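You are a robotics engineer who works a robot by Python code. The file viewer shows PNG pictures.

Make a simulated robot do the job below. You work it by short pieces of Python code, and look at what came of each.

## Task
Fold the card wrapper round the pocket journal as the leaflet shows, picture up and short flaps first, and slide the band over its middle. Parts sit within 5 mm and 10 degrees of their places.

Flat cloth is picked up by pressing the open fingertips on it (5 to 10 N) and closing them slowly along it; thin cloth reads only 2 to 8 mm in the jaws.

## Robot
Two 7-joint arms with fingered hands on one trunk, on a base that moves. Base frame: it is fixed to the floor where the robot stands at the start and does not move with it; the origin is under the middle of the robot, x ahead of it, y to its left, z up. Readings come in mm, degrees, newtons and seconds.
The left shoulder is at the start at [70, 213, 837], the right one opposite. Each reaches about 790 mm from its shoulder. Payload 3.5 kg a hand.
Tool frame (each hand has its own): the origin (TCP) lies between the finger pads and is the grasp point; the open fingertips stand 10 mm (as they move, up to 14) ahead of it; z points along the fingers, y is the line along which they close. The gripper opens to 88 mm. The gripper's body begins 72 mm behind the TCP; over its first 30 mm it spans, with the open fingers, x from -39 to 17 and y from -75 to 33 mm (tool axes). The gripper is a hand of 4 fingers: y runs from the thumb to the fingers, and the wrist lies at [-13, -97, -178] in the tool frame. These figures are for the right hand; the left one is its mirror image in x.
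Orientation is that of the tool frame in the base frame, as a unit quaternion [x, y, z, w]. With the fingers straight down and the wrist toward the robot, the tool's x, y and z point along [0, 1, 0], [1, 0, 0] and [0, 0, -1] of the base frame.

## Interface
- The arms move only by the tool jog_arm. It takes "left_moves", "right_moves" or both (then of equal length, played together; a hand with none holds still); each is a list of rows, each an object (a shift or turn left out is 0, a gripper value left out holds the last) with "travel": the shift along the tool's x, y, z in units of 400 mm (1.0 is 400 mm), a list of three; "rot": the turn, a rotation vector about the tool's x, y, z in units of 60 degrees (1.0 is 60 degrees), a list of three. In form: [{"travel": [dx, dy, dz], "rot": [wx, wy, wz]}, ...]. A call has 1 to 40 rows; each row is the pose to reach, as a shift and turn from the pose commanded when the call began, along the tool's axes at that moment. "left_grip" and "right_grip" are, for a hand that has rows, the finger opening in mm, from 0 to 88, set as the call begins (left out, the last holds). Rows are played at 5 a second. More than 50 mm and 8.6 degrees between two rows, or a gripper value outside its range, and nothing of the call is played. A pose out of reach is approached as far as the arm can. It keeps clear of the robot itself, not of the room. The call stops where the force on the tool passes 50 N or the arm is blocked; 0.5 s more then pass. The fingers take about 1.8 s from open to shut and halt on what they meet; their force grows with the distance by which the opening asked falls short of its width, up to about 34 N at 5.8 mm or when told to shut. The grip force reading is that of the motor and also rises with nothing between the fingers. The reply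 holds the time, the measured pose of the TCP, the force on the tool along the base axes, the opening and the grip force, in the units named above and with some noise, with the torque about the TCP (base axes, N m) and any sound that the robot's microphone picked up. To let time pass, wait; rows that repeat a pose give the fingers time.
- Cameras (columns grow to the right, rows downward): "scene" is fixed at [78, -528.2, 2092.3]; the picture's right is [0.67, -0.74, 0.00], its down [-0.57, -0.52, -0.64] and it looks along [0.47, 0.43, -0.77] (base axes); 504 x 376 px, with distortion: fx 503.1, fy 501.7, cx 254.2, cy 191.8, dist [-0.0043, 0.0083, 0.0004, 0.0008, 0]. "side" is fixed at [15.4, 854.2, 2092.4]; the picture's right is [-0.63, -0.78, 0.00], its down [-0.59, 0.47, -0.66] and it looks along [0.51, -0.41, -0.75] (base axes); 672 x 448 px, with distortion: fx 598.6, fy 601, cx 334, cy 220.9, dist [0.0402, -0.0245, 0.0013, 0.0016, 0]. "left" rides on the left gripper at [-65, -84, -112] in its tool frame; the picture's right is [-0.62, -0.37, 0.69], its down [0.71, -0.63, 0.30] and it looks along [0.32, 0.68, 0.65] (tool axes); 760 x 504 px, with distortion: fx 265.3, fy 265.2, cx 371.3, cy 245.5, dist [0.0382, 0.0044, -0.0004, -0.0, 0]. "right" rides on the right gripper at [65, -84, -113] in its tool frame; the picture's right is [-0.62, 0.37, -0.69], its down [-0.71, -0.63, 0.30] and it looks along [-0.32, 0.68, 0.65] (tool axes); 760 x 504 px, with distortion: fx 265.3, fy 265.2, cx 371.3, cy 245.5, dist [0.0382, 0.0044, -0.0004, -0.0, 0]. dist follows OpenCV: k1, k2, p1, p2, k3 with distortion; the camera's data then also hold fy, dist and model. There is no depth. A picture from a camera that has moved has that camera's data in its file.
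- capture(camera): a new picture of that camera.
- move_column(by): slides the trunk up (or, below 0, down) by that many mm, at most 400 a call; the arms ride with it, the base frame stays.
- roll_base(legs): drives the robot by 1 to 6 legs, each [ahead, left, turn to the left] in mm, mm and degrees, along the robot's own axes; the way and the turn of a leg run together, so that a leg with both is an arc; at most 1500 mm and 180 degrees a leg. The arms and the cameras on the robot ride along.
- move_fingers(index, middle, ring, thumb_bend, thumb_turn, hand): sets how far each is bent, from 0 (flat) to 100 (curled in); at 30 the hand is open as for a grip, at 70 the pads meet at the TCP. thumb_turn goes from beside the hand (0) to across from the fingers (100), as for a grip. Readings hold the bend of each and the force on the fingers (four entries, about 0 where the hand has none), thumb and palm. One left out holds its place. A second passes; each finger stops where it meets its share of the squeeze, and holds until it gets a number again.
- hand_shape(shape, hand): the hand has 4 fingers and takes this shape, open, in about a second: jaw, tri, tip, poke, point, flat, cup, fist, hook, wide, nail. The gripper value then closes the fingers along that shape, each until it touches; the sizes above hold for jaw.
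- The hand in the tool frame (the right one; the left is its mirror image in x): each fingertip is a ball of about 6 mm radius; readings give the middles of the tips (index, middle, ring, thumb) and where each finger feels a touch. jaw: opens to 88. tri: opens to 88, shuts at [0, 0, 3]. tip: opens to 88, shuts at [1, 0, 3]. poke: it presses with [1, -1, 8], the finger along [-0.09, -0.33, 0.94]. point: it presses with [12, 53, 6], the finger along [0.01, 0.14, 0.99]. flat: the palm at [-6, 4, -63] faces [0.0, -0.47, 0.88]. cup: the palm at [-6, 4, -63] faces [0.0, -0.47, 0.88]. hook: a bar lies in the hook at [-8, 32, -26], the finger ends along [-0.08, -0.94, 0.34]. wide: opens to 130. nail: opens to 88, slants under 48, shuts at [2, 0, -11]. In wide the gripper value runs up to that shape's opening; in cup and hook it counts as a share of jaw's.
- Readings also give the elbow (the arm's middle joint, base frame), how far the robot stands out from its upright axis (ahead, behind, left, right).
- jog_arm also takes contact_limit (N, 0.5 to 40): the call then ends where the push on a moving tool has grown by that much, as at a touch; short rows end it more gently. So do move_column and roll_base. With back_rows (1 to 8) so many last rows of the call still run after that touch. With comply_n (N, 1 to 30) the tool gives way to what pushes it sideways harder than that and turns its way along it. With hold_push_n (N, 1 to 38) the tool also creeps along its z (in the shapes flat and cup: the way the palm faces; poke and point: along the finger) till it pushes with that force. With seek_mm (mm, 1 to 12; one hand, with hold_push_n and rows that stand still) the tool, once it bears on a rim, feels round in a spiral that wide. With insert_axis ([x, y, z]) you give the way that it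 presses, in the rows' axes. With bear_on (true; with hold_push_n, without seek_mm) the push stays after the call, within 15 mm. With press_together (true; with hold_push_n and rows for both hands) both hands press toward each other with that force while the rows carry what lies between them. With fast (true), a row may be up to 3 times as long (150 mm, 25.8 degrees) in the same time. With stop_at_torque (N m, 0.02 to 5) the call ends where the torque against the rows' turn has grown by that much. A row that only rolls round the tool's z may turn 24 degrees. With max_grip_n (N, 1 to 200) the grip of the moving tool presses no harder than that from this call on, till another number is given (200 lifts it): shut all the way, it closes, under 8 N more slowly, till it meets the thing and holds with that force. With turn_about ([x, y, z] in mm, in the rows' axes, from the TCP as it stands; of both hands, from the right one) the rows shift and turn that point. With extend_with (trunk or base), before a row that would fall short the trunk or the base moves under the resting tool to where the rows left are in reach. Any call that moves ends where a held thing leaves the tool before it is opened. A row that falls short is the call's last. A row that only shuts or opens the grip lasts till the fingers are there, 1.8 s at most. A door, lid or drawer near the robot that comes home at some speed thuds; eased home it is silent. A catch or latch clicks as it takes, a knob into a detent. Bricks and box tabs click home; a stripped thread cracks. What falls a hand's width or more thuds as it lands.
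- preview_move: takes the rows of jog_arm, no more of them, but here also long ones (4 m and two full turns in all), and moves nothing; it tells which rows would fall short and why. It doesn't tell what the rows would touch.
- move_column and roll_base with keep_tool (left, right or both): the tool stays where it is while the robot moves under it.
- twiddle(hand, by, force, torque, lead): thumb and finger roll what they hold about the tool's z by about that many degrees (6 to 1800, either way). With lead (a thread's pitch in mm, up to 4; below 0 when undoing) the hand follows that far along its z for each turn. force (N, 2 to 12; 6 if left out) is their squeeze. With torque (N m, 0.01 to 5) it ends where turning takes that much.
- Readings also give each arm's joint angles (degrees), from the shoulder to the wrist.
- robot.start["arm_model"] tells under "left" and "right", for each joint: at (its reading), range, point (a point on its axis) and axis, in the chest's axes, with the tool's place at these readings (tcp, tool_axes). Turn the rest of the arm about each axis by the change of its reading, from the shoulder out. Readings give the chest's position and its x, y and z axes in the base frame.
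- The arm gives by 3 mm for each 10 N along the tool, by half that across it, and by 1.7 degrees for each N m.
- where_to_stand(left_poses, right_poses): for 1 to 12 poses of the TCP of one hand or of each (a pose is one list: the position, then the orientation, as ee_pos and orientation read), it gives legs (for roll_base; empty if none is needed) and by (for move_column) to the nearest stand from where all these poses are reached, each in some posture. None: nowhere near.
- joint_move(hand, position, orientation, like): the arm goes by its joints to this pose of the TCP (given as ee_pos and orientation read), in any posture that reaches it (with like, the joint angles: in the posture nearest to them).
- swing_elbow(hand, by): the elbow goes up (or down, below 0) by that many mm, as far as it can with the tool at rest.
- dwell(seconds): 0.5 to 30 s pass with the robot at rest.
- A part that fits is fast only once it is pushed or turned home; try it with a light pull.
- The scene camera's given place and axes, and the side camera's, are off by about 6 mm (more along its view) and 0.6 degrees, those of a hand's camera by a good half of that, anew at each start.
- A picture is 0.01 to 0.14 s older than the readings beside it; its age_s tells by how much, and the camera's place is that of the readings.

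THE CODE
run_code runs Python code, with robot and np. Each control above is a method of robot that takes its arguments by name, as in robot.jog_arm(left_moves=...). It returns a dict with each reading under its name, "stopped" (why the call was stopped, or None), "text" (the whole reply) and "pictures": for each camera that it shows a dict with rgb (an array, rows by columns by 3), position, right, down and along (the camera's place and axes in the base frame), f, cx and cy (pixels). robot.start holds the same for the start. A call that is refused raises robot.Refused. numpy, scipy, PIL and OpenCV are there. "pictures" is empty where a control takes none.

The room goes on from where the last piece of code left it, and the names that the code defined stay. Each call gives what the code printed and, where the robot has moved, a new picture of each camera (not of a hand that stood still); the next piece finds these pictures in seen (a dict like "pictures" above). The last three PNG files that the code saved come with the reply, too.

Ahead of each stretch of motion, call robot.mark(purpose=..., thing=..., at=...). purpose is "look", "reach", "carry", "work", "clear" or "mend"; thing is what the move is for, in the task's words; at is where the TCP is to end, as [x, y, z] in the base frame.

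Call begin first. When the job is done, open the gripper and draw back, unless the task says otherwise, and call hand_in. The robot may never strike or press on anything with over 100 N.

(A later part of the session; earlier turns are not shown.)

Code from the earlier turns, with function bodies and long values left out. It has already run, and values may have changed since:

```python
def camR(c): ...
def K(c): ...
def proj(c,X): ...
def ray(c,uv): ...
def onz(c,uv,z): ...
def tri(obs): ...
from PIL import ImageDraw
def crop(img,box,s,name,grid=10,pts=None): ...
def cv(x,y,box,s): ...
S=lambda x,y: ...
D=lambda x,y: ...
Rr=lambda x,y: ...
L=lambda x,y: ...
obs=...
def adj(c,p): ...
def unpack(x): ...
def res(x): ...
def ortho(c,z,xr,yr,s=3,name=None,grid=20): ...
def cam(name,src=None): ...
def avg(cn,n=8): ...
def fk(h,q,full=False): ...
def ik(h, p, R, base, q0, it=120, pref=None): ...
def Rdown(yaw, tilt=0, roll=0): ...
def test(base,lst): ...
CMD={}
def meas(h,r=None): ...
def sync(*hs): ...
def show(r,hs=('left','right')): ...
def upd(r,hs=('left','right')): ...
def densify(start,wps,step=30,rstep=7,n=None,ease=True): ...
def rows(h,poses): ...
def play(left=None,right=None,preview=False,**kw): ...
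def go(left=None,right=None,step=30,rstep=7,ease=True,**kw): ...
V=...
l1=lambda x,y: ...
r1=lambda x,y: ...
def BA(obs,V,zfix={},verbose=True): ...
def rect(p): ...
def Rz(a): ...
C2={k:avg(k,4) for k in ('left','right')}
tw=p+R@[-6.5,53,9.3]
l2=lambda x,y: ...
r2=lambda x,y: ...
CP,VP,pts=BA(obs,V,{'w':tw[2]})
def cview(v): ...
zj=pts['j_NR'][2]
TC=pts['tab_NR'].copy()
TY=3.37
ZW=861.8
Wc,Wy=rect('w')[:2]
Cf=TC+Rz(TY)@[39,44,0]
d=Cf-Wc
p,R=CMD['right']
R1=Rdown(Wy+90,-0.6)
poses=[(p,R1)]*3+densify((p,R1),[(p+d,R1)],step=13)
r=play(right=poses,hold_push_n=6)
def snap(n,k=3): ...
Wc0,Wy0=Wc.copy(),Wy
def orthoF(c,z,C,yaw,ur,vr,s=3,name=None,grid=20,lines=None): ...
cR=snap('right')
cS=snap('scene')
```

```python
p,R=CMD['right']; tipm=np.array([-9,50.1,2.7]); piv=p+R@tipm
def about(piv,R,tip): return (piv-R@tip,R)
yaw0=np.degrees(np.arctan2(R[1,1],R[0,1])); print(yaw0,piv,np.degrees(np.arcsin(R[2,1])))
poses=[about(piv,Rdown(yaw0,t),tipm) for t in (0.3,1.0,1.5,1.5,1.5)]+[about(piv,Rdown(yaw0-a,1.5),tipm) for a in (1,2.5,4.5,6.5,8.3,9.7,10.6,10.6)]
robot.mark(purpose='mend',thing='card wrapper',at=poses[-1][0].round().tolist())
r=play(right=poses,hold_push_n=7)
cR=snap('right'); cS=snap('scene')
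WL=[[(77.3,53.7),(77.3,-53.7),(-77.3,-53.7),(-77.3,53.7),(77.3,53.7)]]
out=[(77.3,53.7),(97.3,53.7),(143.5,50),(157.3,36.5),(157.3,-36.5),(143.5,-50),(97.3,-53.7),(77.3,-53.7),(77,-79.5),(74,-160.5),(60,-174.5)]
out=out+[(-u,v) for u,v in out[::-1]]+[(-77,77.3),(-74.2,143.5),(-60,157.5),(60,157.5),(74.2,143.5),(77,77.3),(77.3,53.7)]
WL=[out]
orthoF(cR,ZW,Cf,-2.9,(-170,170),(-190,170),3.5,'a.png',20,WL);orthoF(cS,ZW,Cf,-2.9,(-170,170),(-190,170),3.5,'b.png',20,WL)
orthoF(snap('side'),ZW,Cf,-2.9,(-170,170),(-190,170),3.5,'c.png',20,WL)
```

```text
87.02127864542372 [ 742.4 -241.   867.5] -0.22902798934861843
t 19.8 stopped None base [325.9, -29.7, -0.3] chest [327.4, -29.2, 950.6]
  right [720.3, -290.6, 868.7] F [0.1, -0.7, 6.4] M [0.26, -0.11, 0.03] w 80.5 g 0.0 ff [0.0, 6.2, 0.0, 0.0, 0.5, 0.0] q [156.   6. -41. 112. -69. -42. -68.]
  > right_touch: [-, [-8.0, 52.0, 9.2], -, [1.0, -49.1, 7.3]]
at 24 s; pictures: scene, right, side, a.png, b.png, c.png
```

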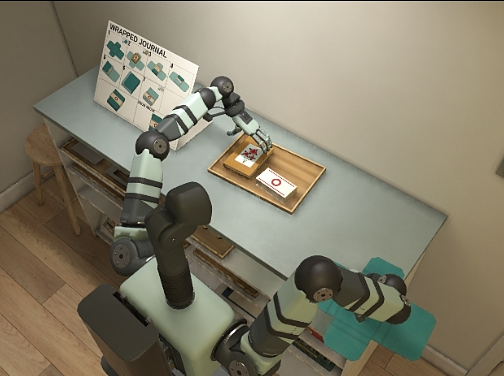

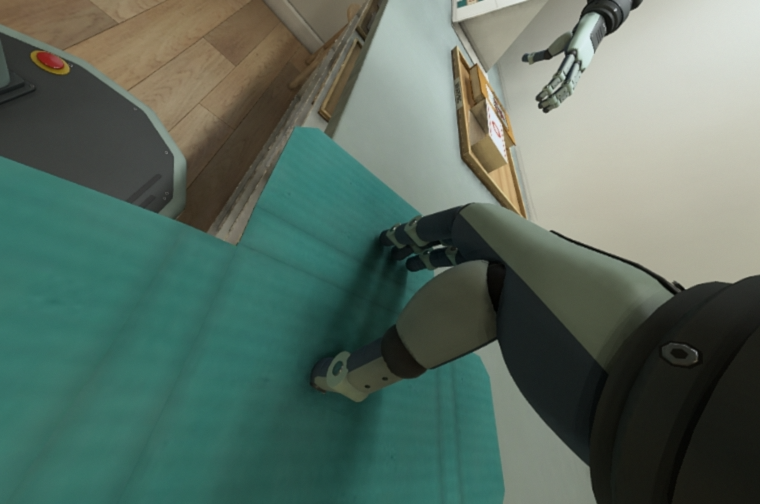

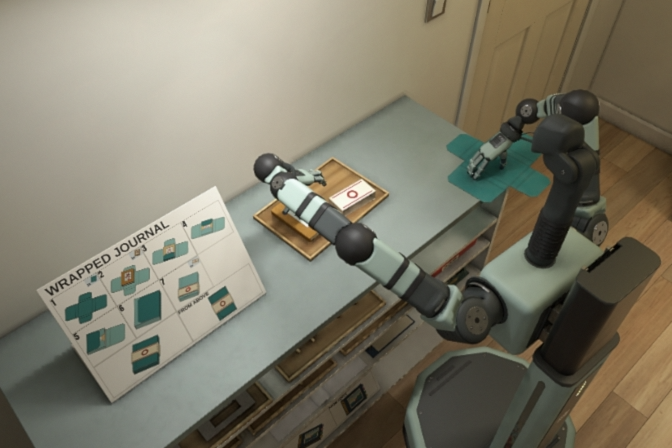

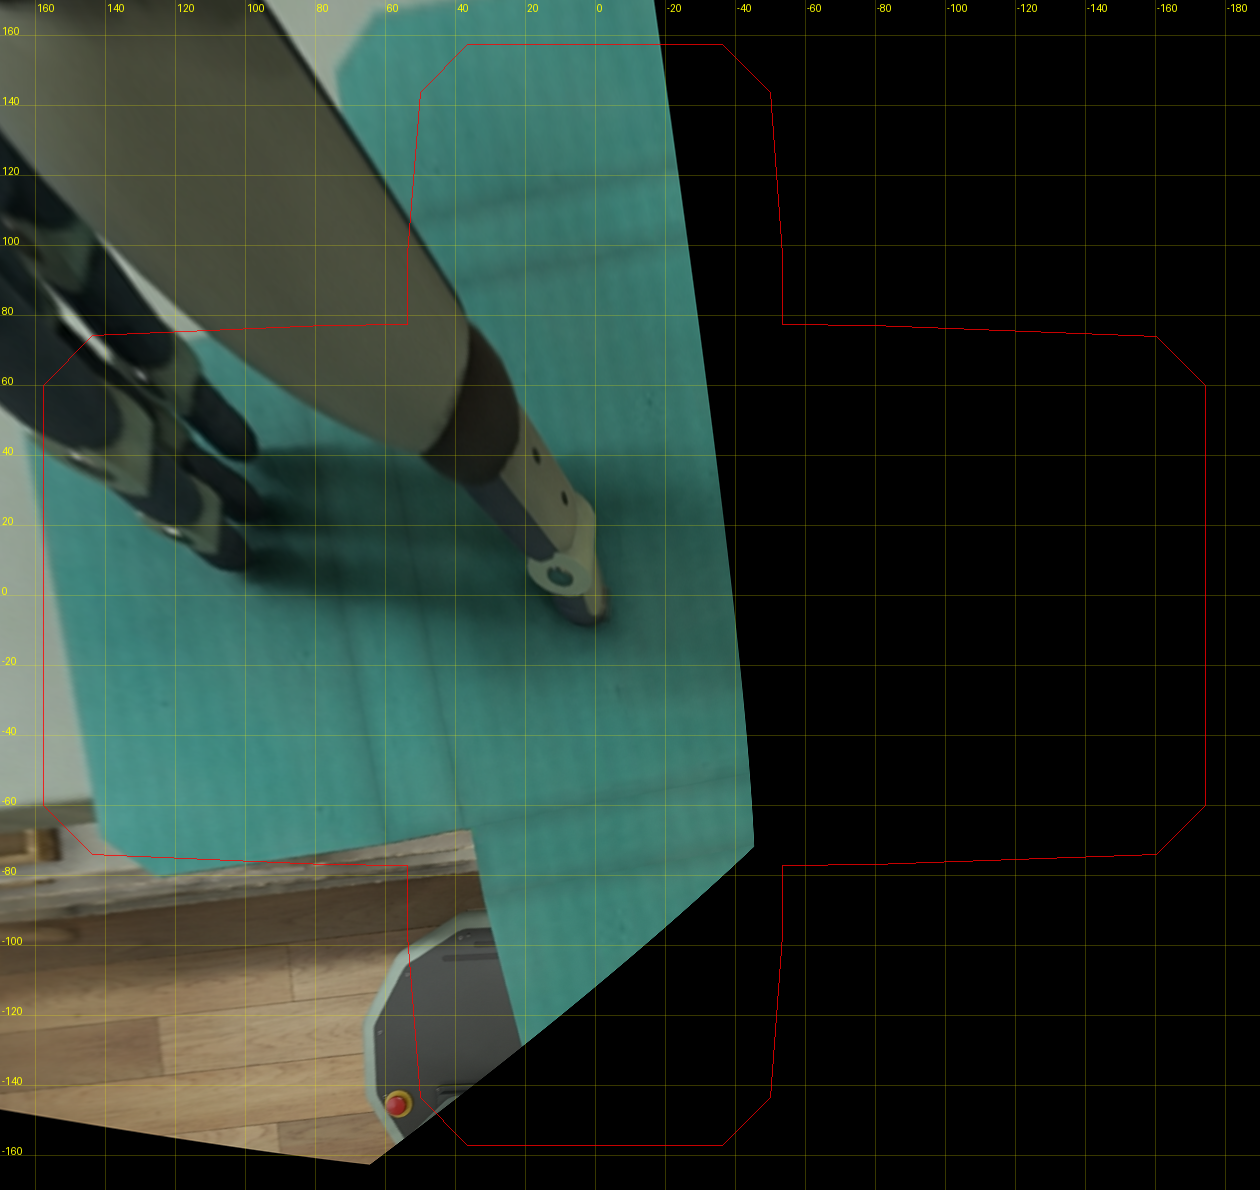

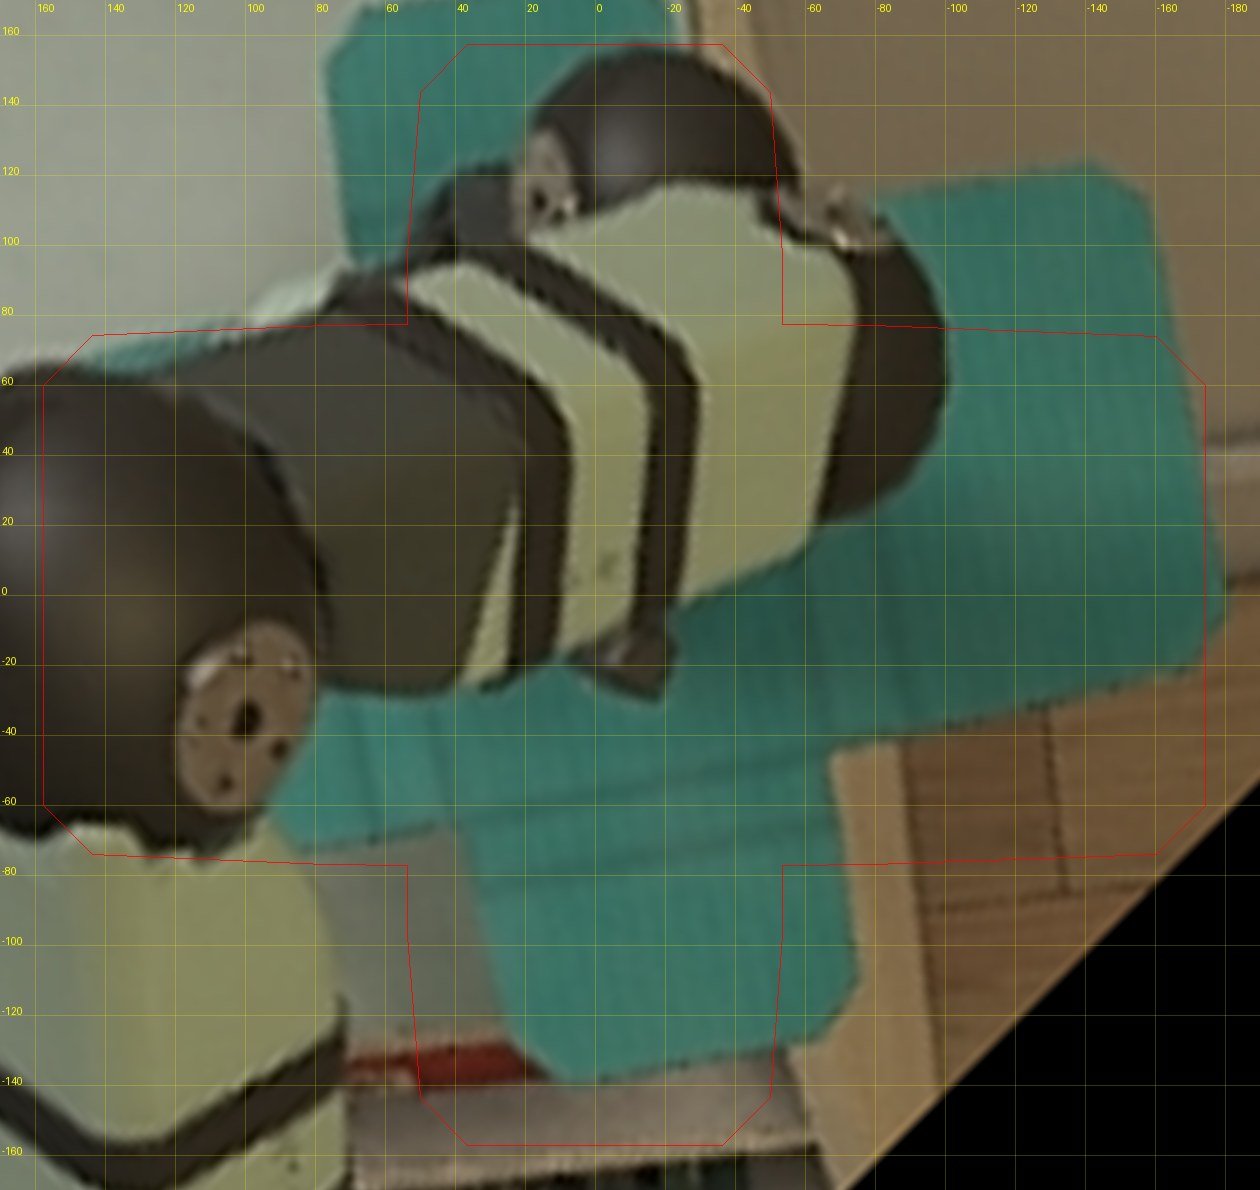

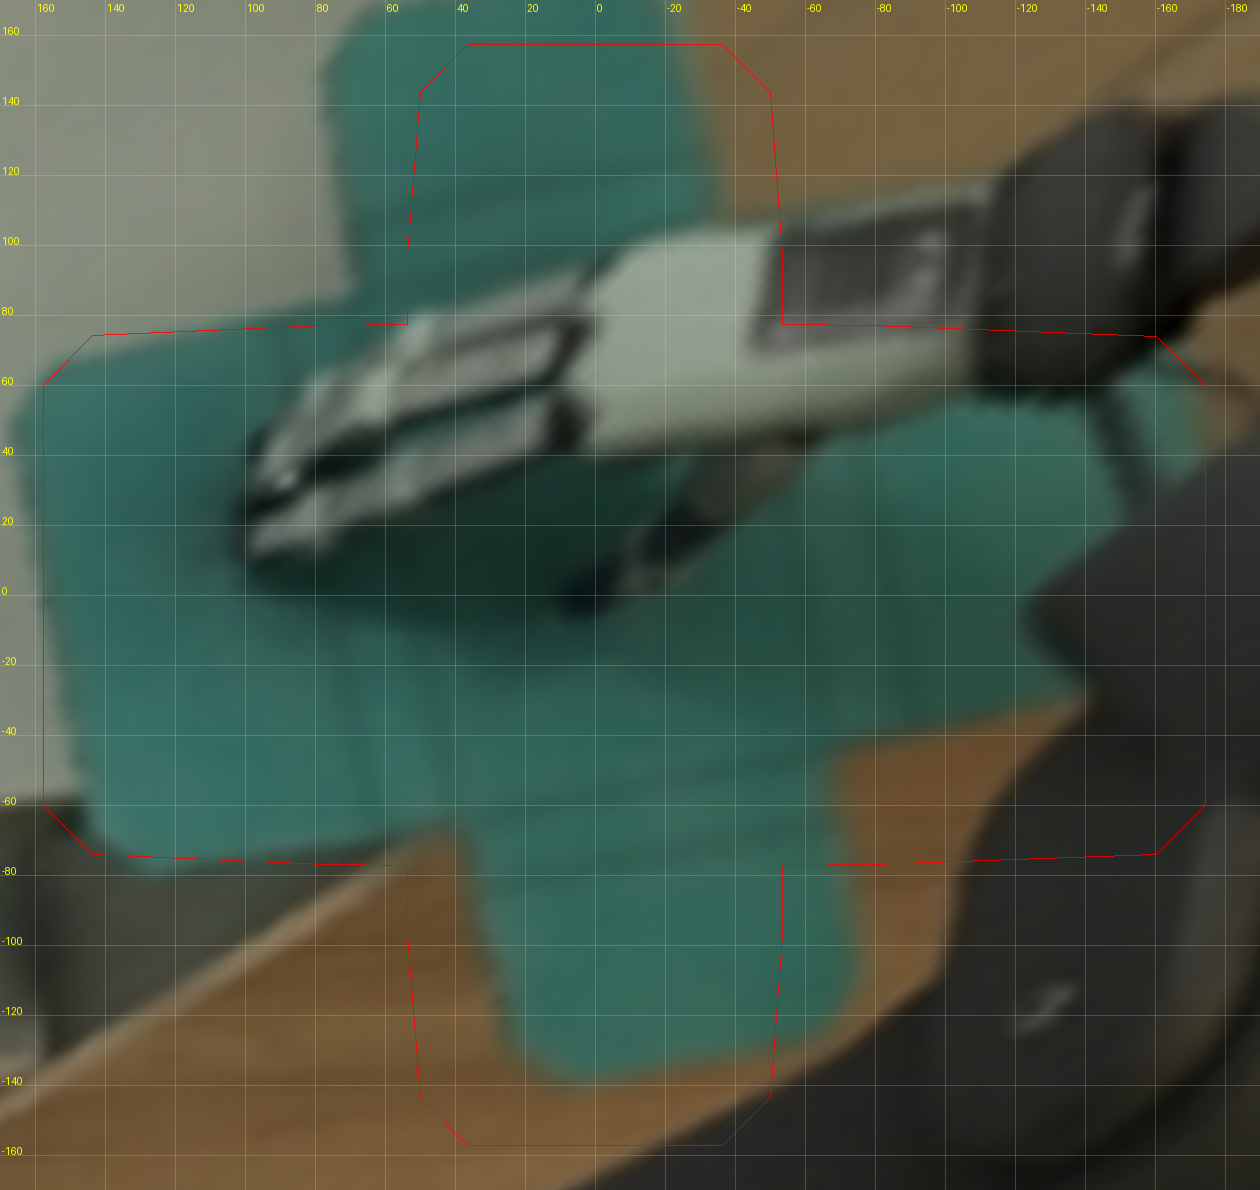

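```python
robot.mark(purpose='mend',thing='card wrapper',at=[730,-290,865])
r=upd(robot.move_fingers(thumb_bend=8,hand='right'),['right']); print(r['right_fingertips'],r['right_bend'],r['right_shape'])
sync('right'); p,R=CMD['right']; tips=np.array(r['right_fingertips']); tipm=tips[1]; piv=p+R@tipm
dz=tips[1][2]+6.6-(tips[3][2]+6.2); dy=tips[1][1]-tips[3][1]; tl=np.degrees(np.arctan2(dz,dy)); print(piv,tl)
```

```text
t 24.9 stopped None base [325.9, -29.7, -0.3] chest [327.6, -29.3, 950.5]
  right [720.5, -291.1, 868.2] F [0.1, -0.7, 5.5] M [0.28, -0.13, -0.03] w 98.4 g 3.1 ff [0.1, 6.0, 0.0, 0.0, 0.1, 0.0] q [156.   6. -41. 112. -69. -42. -68.]
  > right_touch: [-, [-8.2, 52.9, 9.2], -, -]
[[5.3, 49.4, 2.5], [-8.8, 49.8, 3.0], [-22.9, 50.0, -0.7], [-0.1, -64.0, -5.2]] [30.0, 30.0, 30.0, 0.0, 100.0] fingers
[ 740.6 -244.7  866.4] 4.321694945035549
at 25 s; pictures: scene, right, side
```

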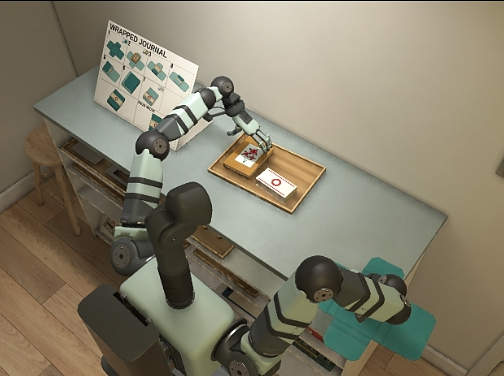

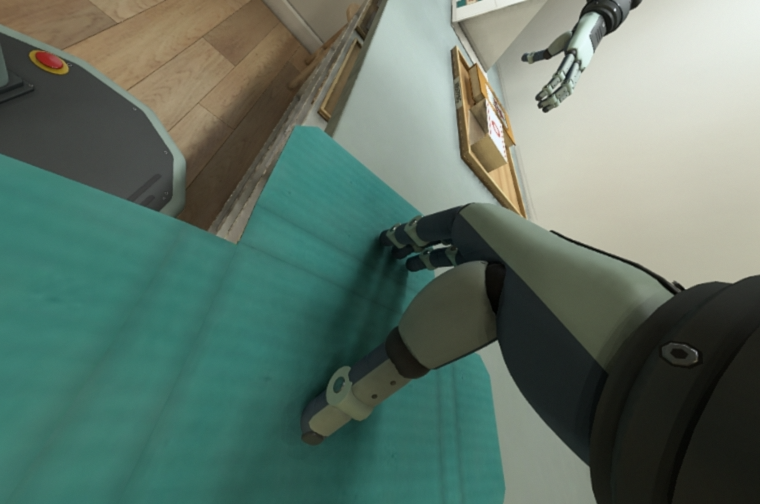

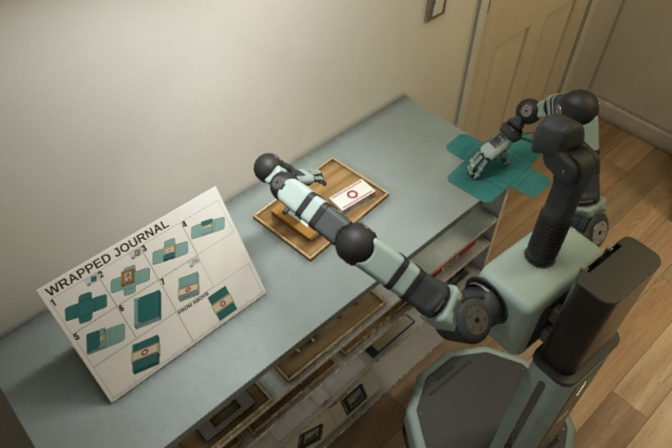

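```python
yaw0=np.degrees(np.arctan2(R[1,1],R[0,1])); print(yaw0,np.degrees(np.arcsin(R[2,1])))
r=play(right=[about(piv,Rdown(yaw0,t),tipm) for t in (2.8,4.0,4.7,4.9,4.9)],hold_push_n=6); print(r['right_fingertips'])
ff=r['right_finger forces']
if ff[4]>=2 and ff[0]+ff[1]>=1.5:
    p,R=CMD['right']; piv=p+R@tipm
    r=play(right=[about(piv,Rz(-a)@R,tipm) for a in (1,2.5,4.5,6.5,8.3,9.7,10.6,10.6)],hold_push_n=6);print(r['right_fingertips'])
cR=snap('right'); cS=snap('scene')
orthoF(cR,ZW,Cf,-2.9,(-170,170),(-190,170),3,'a.png',20,WL);orthoF(cS,ZW,Cf,-2.9,(-170,170),(-190,170),3,'b.png',20,WL)
```

```text
76.56105107739745 1.392583286316478
t 26.4 stopped None base [325.9, -29.6, -0.3] chest [327.4, -29.3, 950.6]
  right [719.6, -288.6, 867.3] F [-0.9, -2.1, 6.3] M [0.15, -0.08, 0.04] w 97.9 g 2.9 ff [0.0, 4.2, 0.0, 0.0, 1.2, 0.0] q [155.   9. -41. 112. -70. -41. -68.]
  > right_touch: [-, [-8.5, 52.9, 9.5], -, [-7.6, -63.6, 0.0]]
[[5.3, 49.4, 2.5], [-8.8, 49.8, 3.0], [-22.9, 50.0, -0.7], [-7.0, -63.0, -4.9]]
at 26 s; pictures: scene, right, side, a.png, b.png
```

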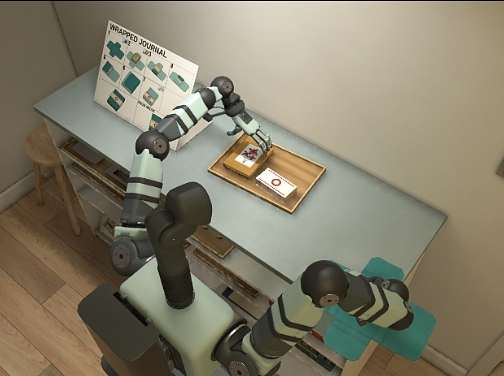

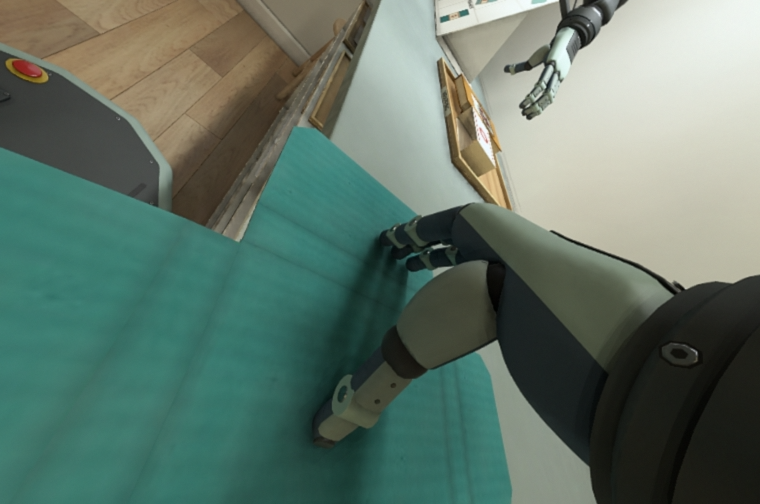

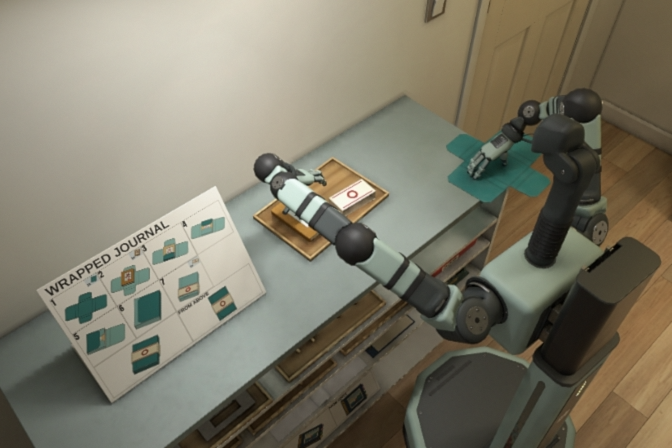

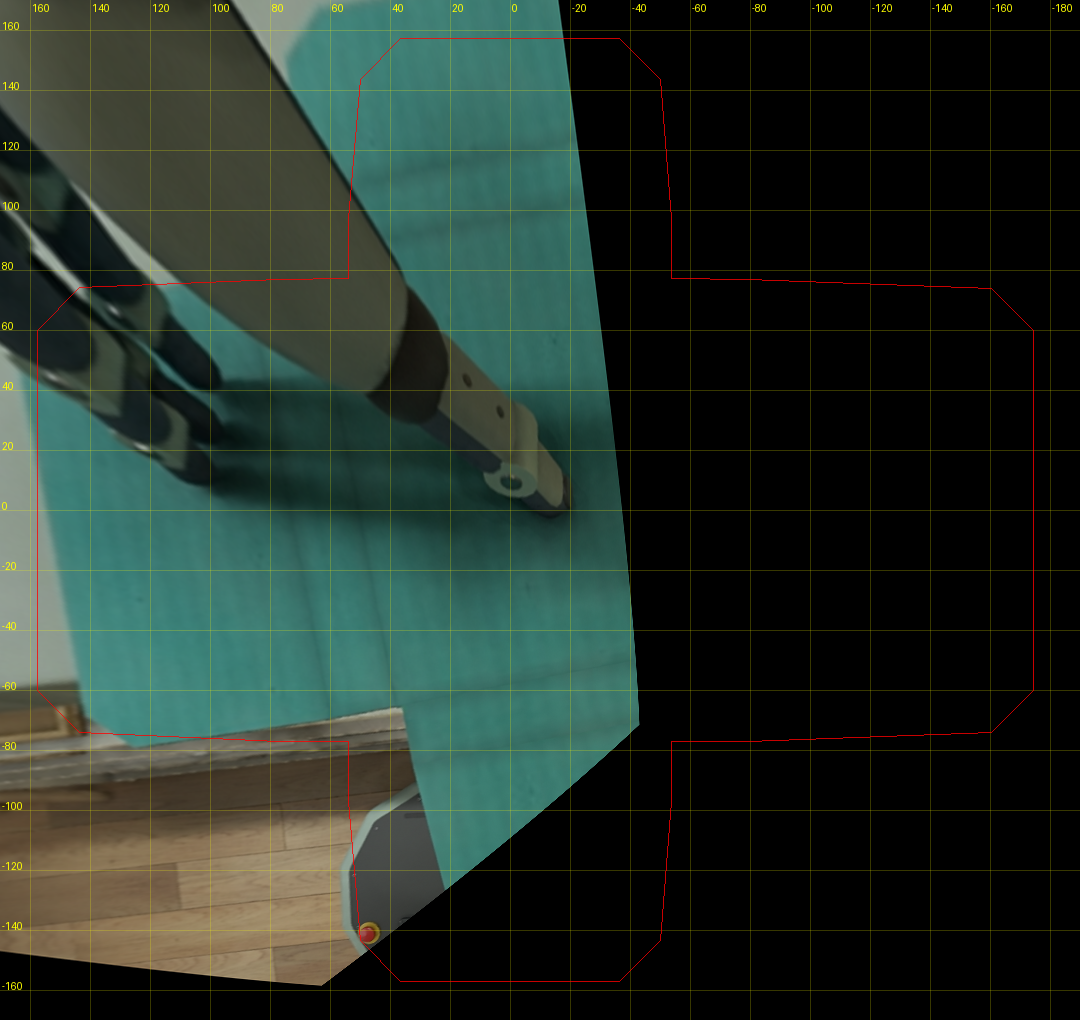

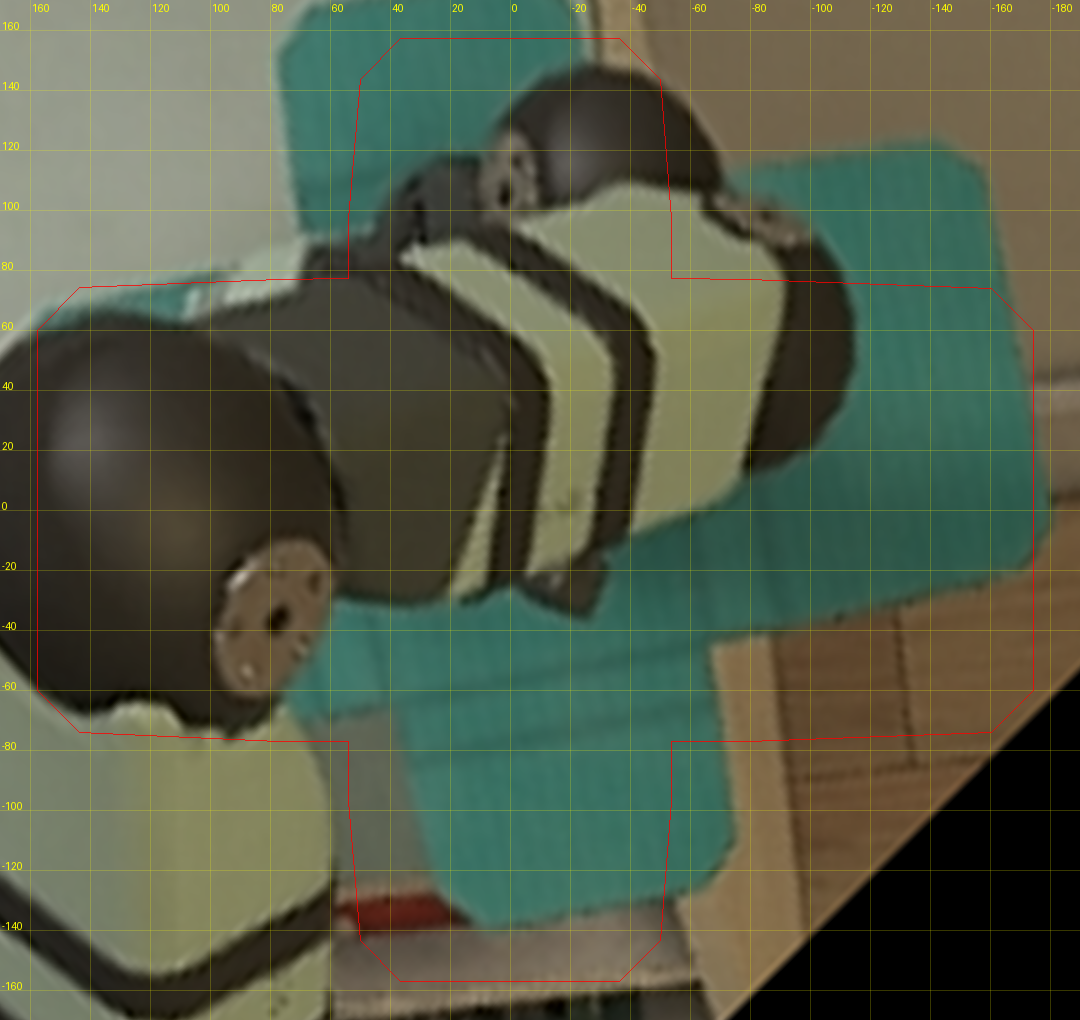

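```python
p,R=CMD['right']; piv=p+R@tipm; yaw0=np.degrees(np.arctan2(R[1,1],R[0,1])); t0=np.degrees(np.arcsin(R[2,1])); print(yaw0,t0,piv)
r=play(right=[about(piv,Rdown(yaw0-a,t0+t),tipm) for a,t in ((0,.6),(0,.9),(1,.9),(2.5,.9),(4.5,.9),(6.5,.9),(8.3,.9),(9.9,.9),(11,.9),(11,.9))],hold_push_n=6);print(r['right_fingertips'])
cR=snap('right'); cS=snap('scene')
orthoF(cR,ZW,Cf,-2.9,(-170,170),(-190,170),3,'a.png',20,WL);orthoF(cS,ZW,Cf,-2.9,(-170,170),(-190,170),3,'b.png',20,WL)
```

```text
76.53967372511991 4.481317298862635 [ 739.8 -242.1  868.2]
t 28.6 stopped None base [325.9, -29.7, -0.3] chest [327.7, -29.2, 950.5]
  right [712.8, -285.6, 865.4] F [0.8, -1.0, 5.8] M [-0.11, 0.0, 0.16] w 98.0 g 2.9 ff [0.1, 2.6, 0.1, 0.0, 3.3, 0.1] q [159.   6. -44. 120. -67. -34. -67.]
  > right_touch: [-, [-8.8, 53.6, 8.5], -, [-6.1, -62.8, -1.2]]
[[5.3, 49.4, 2.5], [-9.4, 50.5, 2.5], [-22.9, 50.0, -0.7], [-5.6, -63.0, -5.5]]
at 29 s; pictures: scene, right, side, a.png, b.png
```

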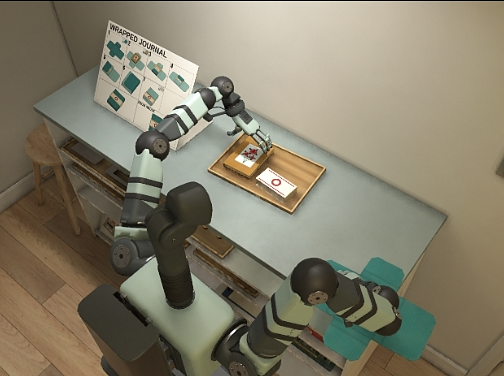

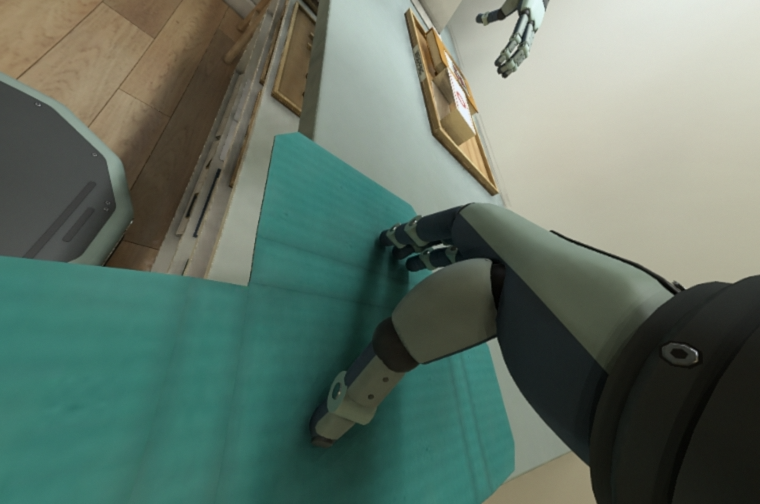

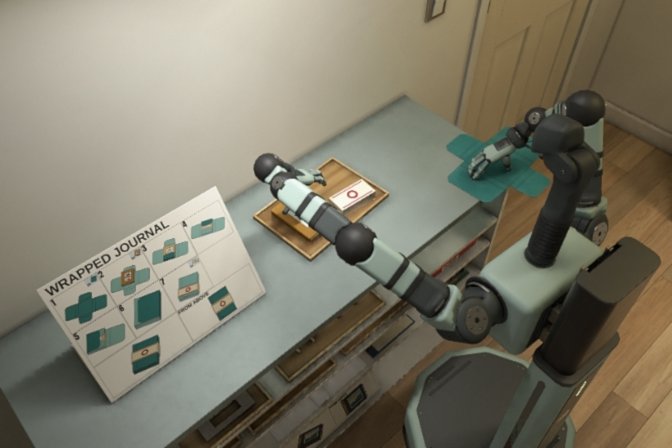

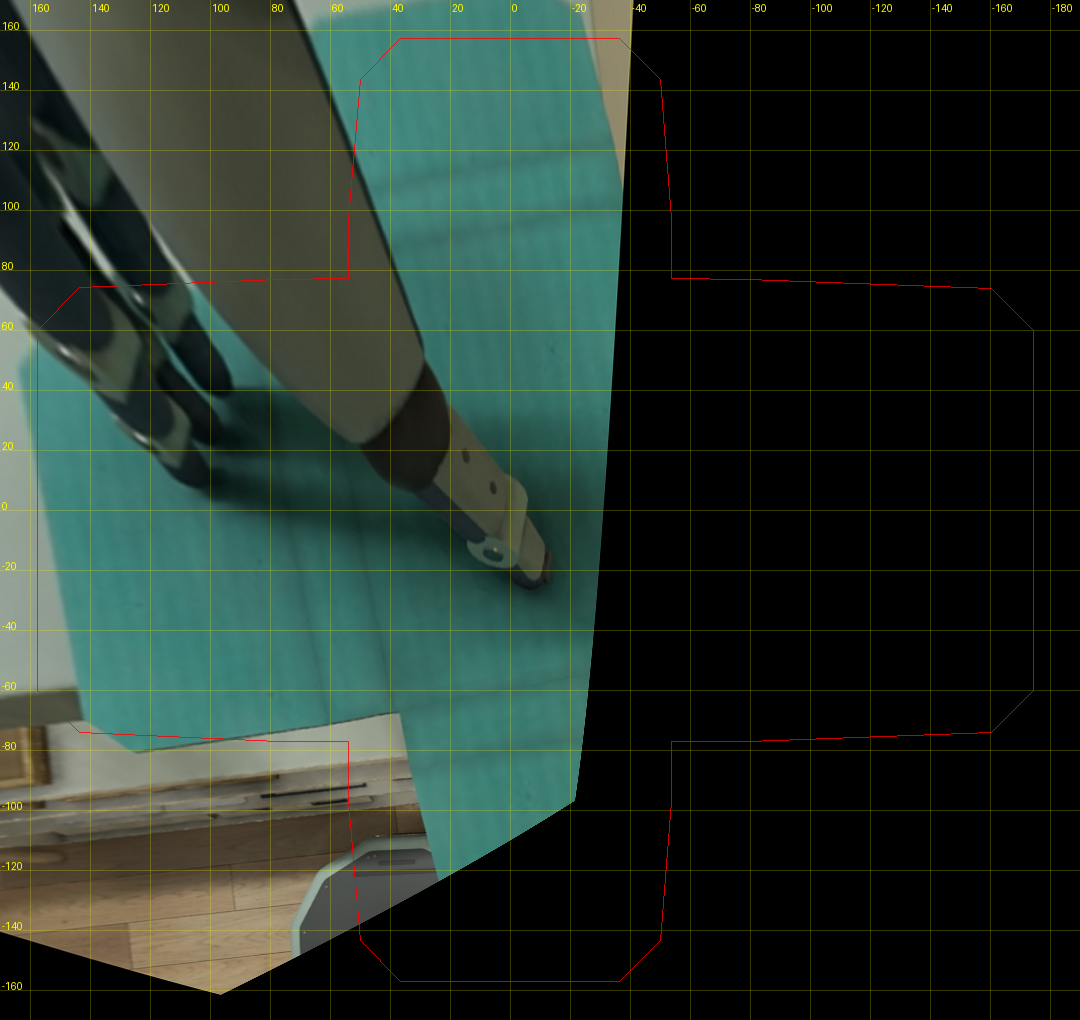

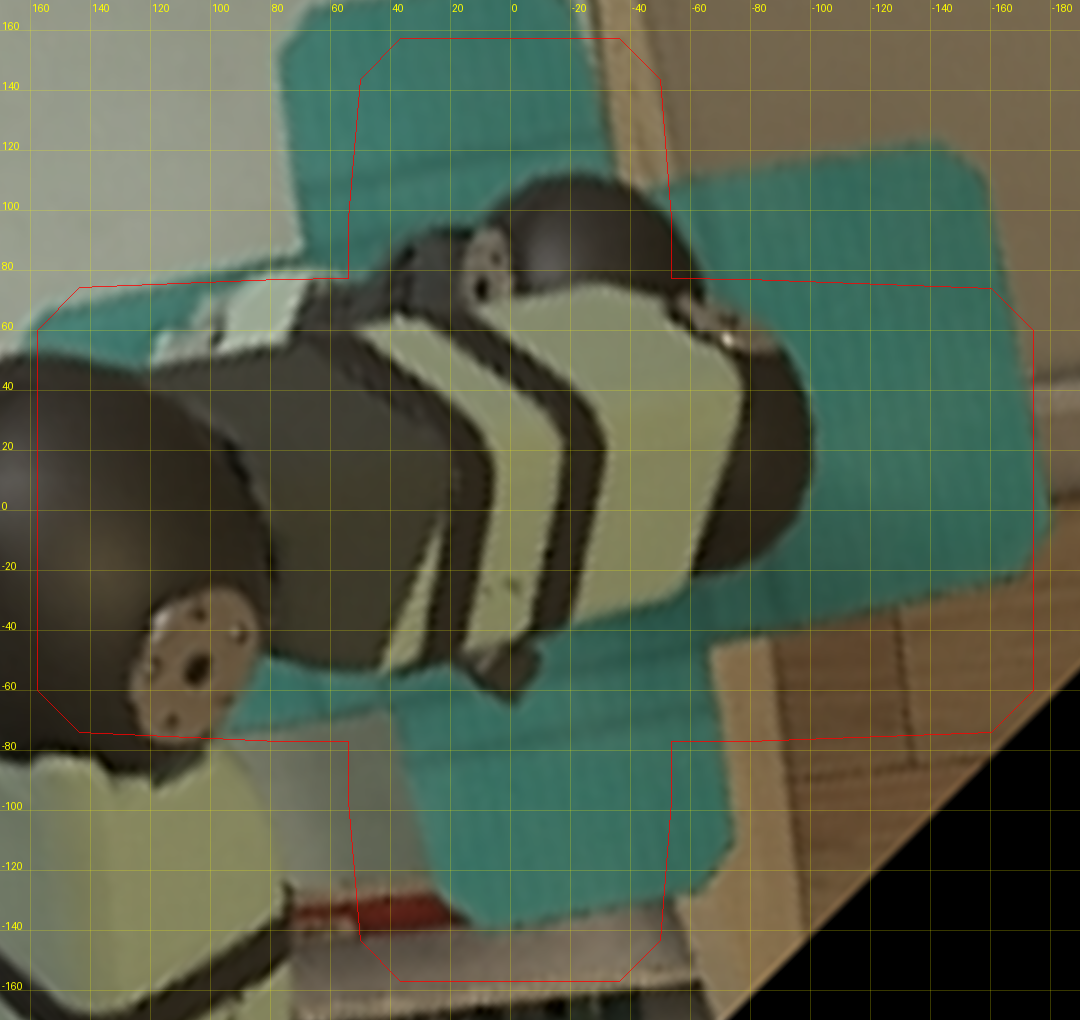

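```python
p,R=CMD['right']
robot.mark(purpose='mend',thing='card wrapper',at=[790,-480,885])
Wn=np.array([731,-342.5,ZW]); Wyn=7.3
go(right=[(p+[3,-2,15],R),(np.array([790,-470,900.]),Rdown(90,0))])
r=upd(robot.hand_shape(shape='flat',hand='right'),['right']); print(r['right_fingertips'],r['right_bend'])
cR=snap('right'); cS=snap('scene'); cD=snap('side')
orthoF(cR,ZW,Wn,Wyn,(-170,170),(-190,170),3,'a.png',20,WL);orthoF(cS,ZW,Wn,Wyn,(-170,170),(-190,170),3,'b.png',20,WL);orthoF(cD,ZW,Wn,Wyn,(-170,170),(-190,170),3,'c.png',20,WL)
```

```text
t 29.5 stopped stopped in row 3 (right hand): the held thing left the tool; the commanded pose is now the measured one base [325.9, -29.6, -0.3] chest [328.2, -29.3, 950.5]
  right [713.5, -286.7, 871.6] F [0.2, 0.3, 0.5] M [-0.02, 0.0, 0.02] w 98.0 g 0.1 ff [0.0, 0.0, 0.0, 0.1, 0.0, 0.0] q [160.   6. -44. 120. -67. -35. -66.]
t 30.4 stopped None base [325.9, -29.7, -0.3] chest [326.7, -29.6, 950.0]
  right [713.4, -286.5, 871.9] F [0.0, -0.4, 0.2] M [-0.03, 0.0, -0.03] w 0.1 g 0.1 ff [0.0, 0.0, 0.1, 0.1, 0.0, 0.1] q [160.   6. -44. 120. -67. -35. -65.]
[[9.0, 78.8, -16.7], [-8.9, 85.4, -12.0], [-26.9, 76.6, -15.7], [41.3, 42.5, -35.8]] [1.0, 4.0, 5.0, 76.0, 26.0]
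at 30 s; pictures: scene, right, side, a.png, b.png, c.png
```

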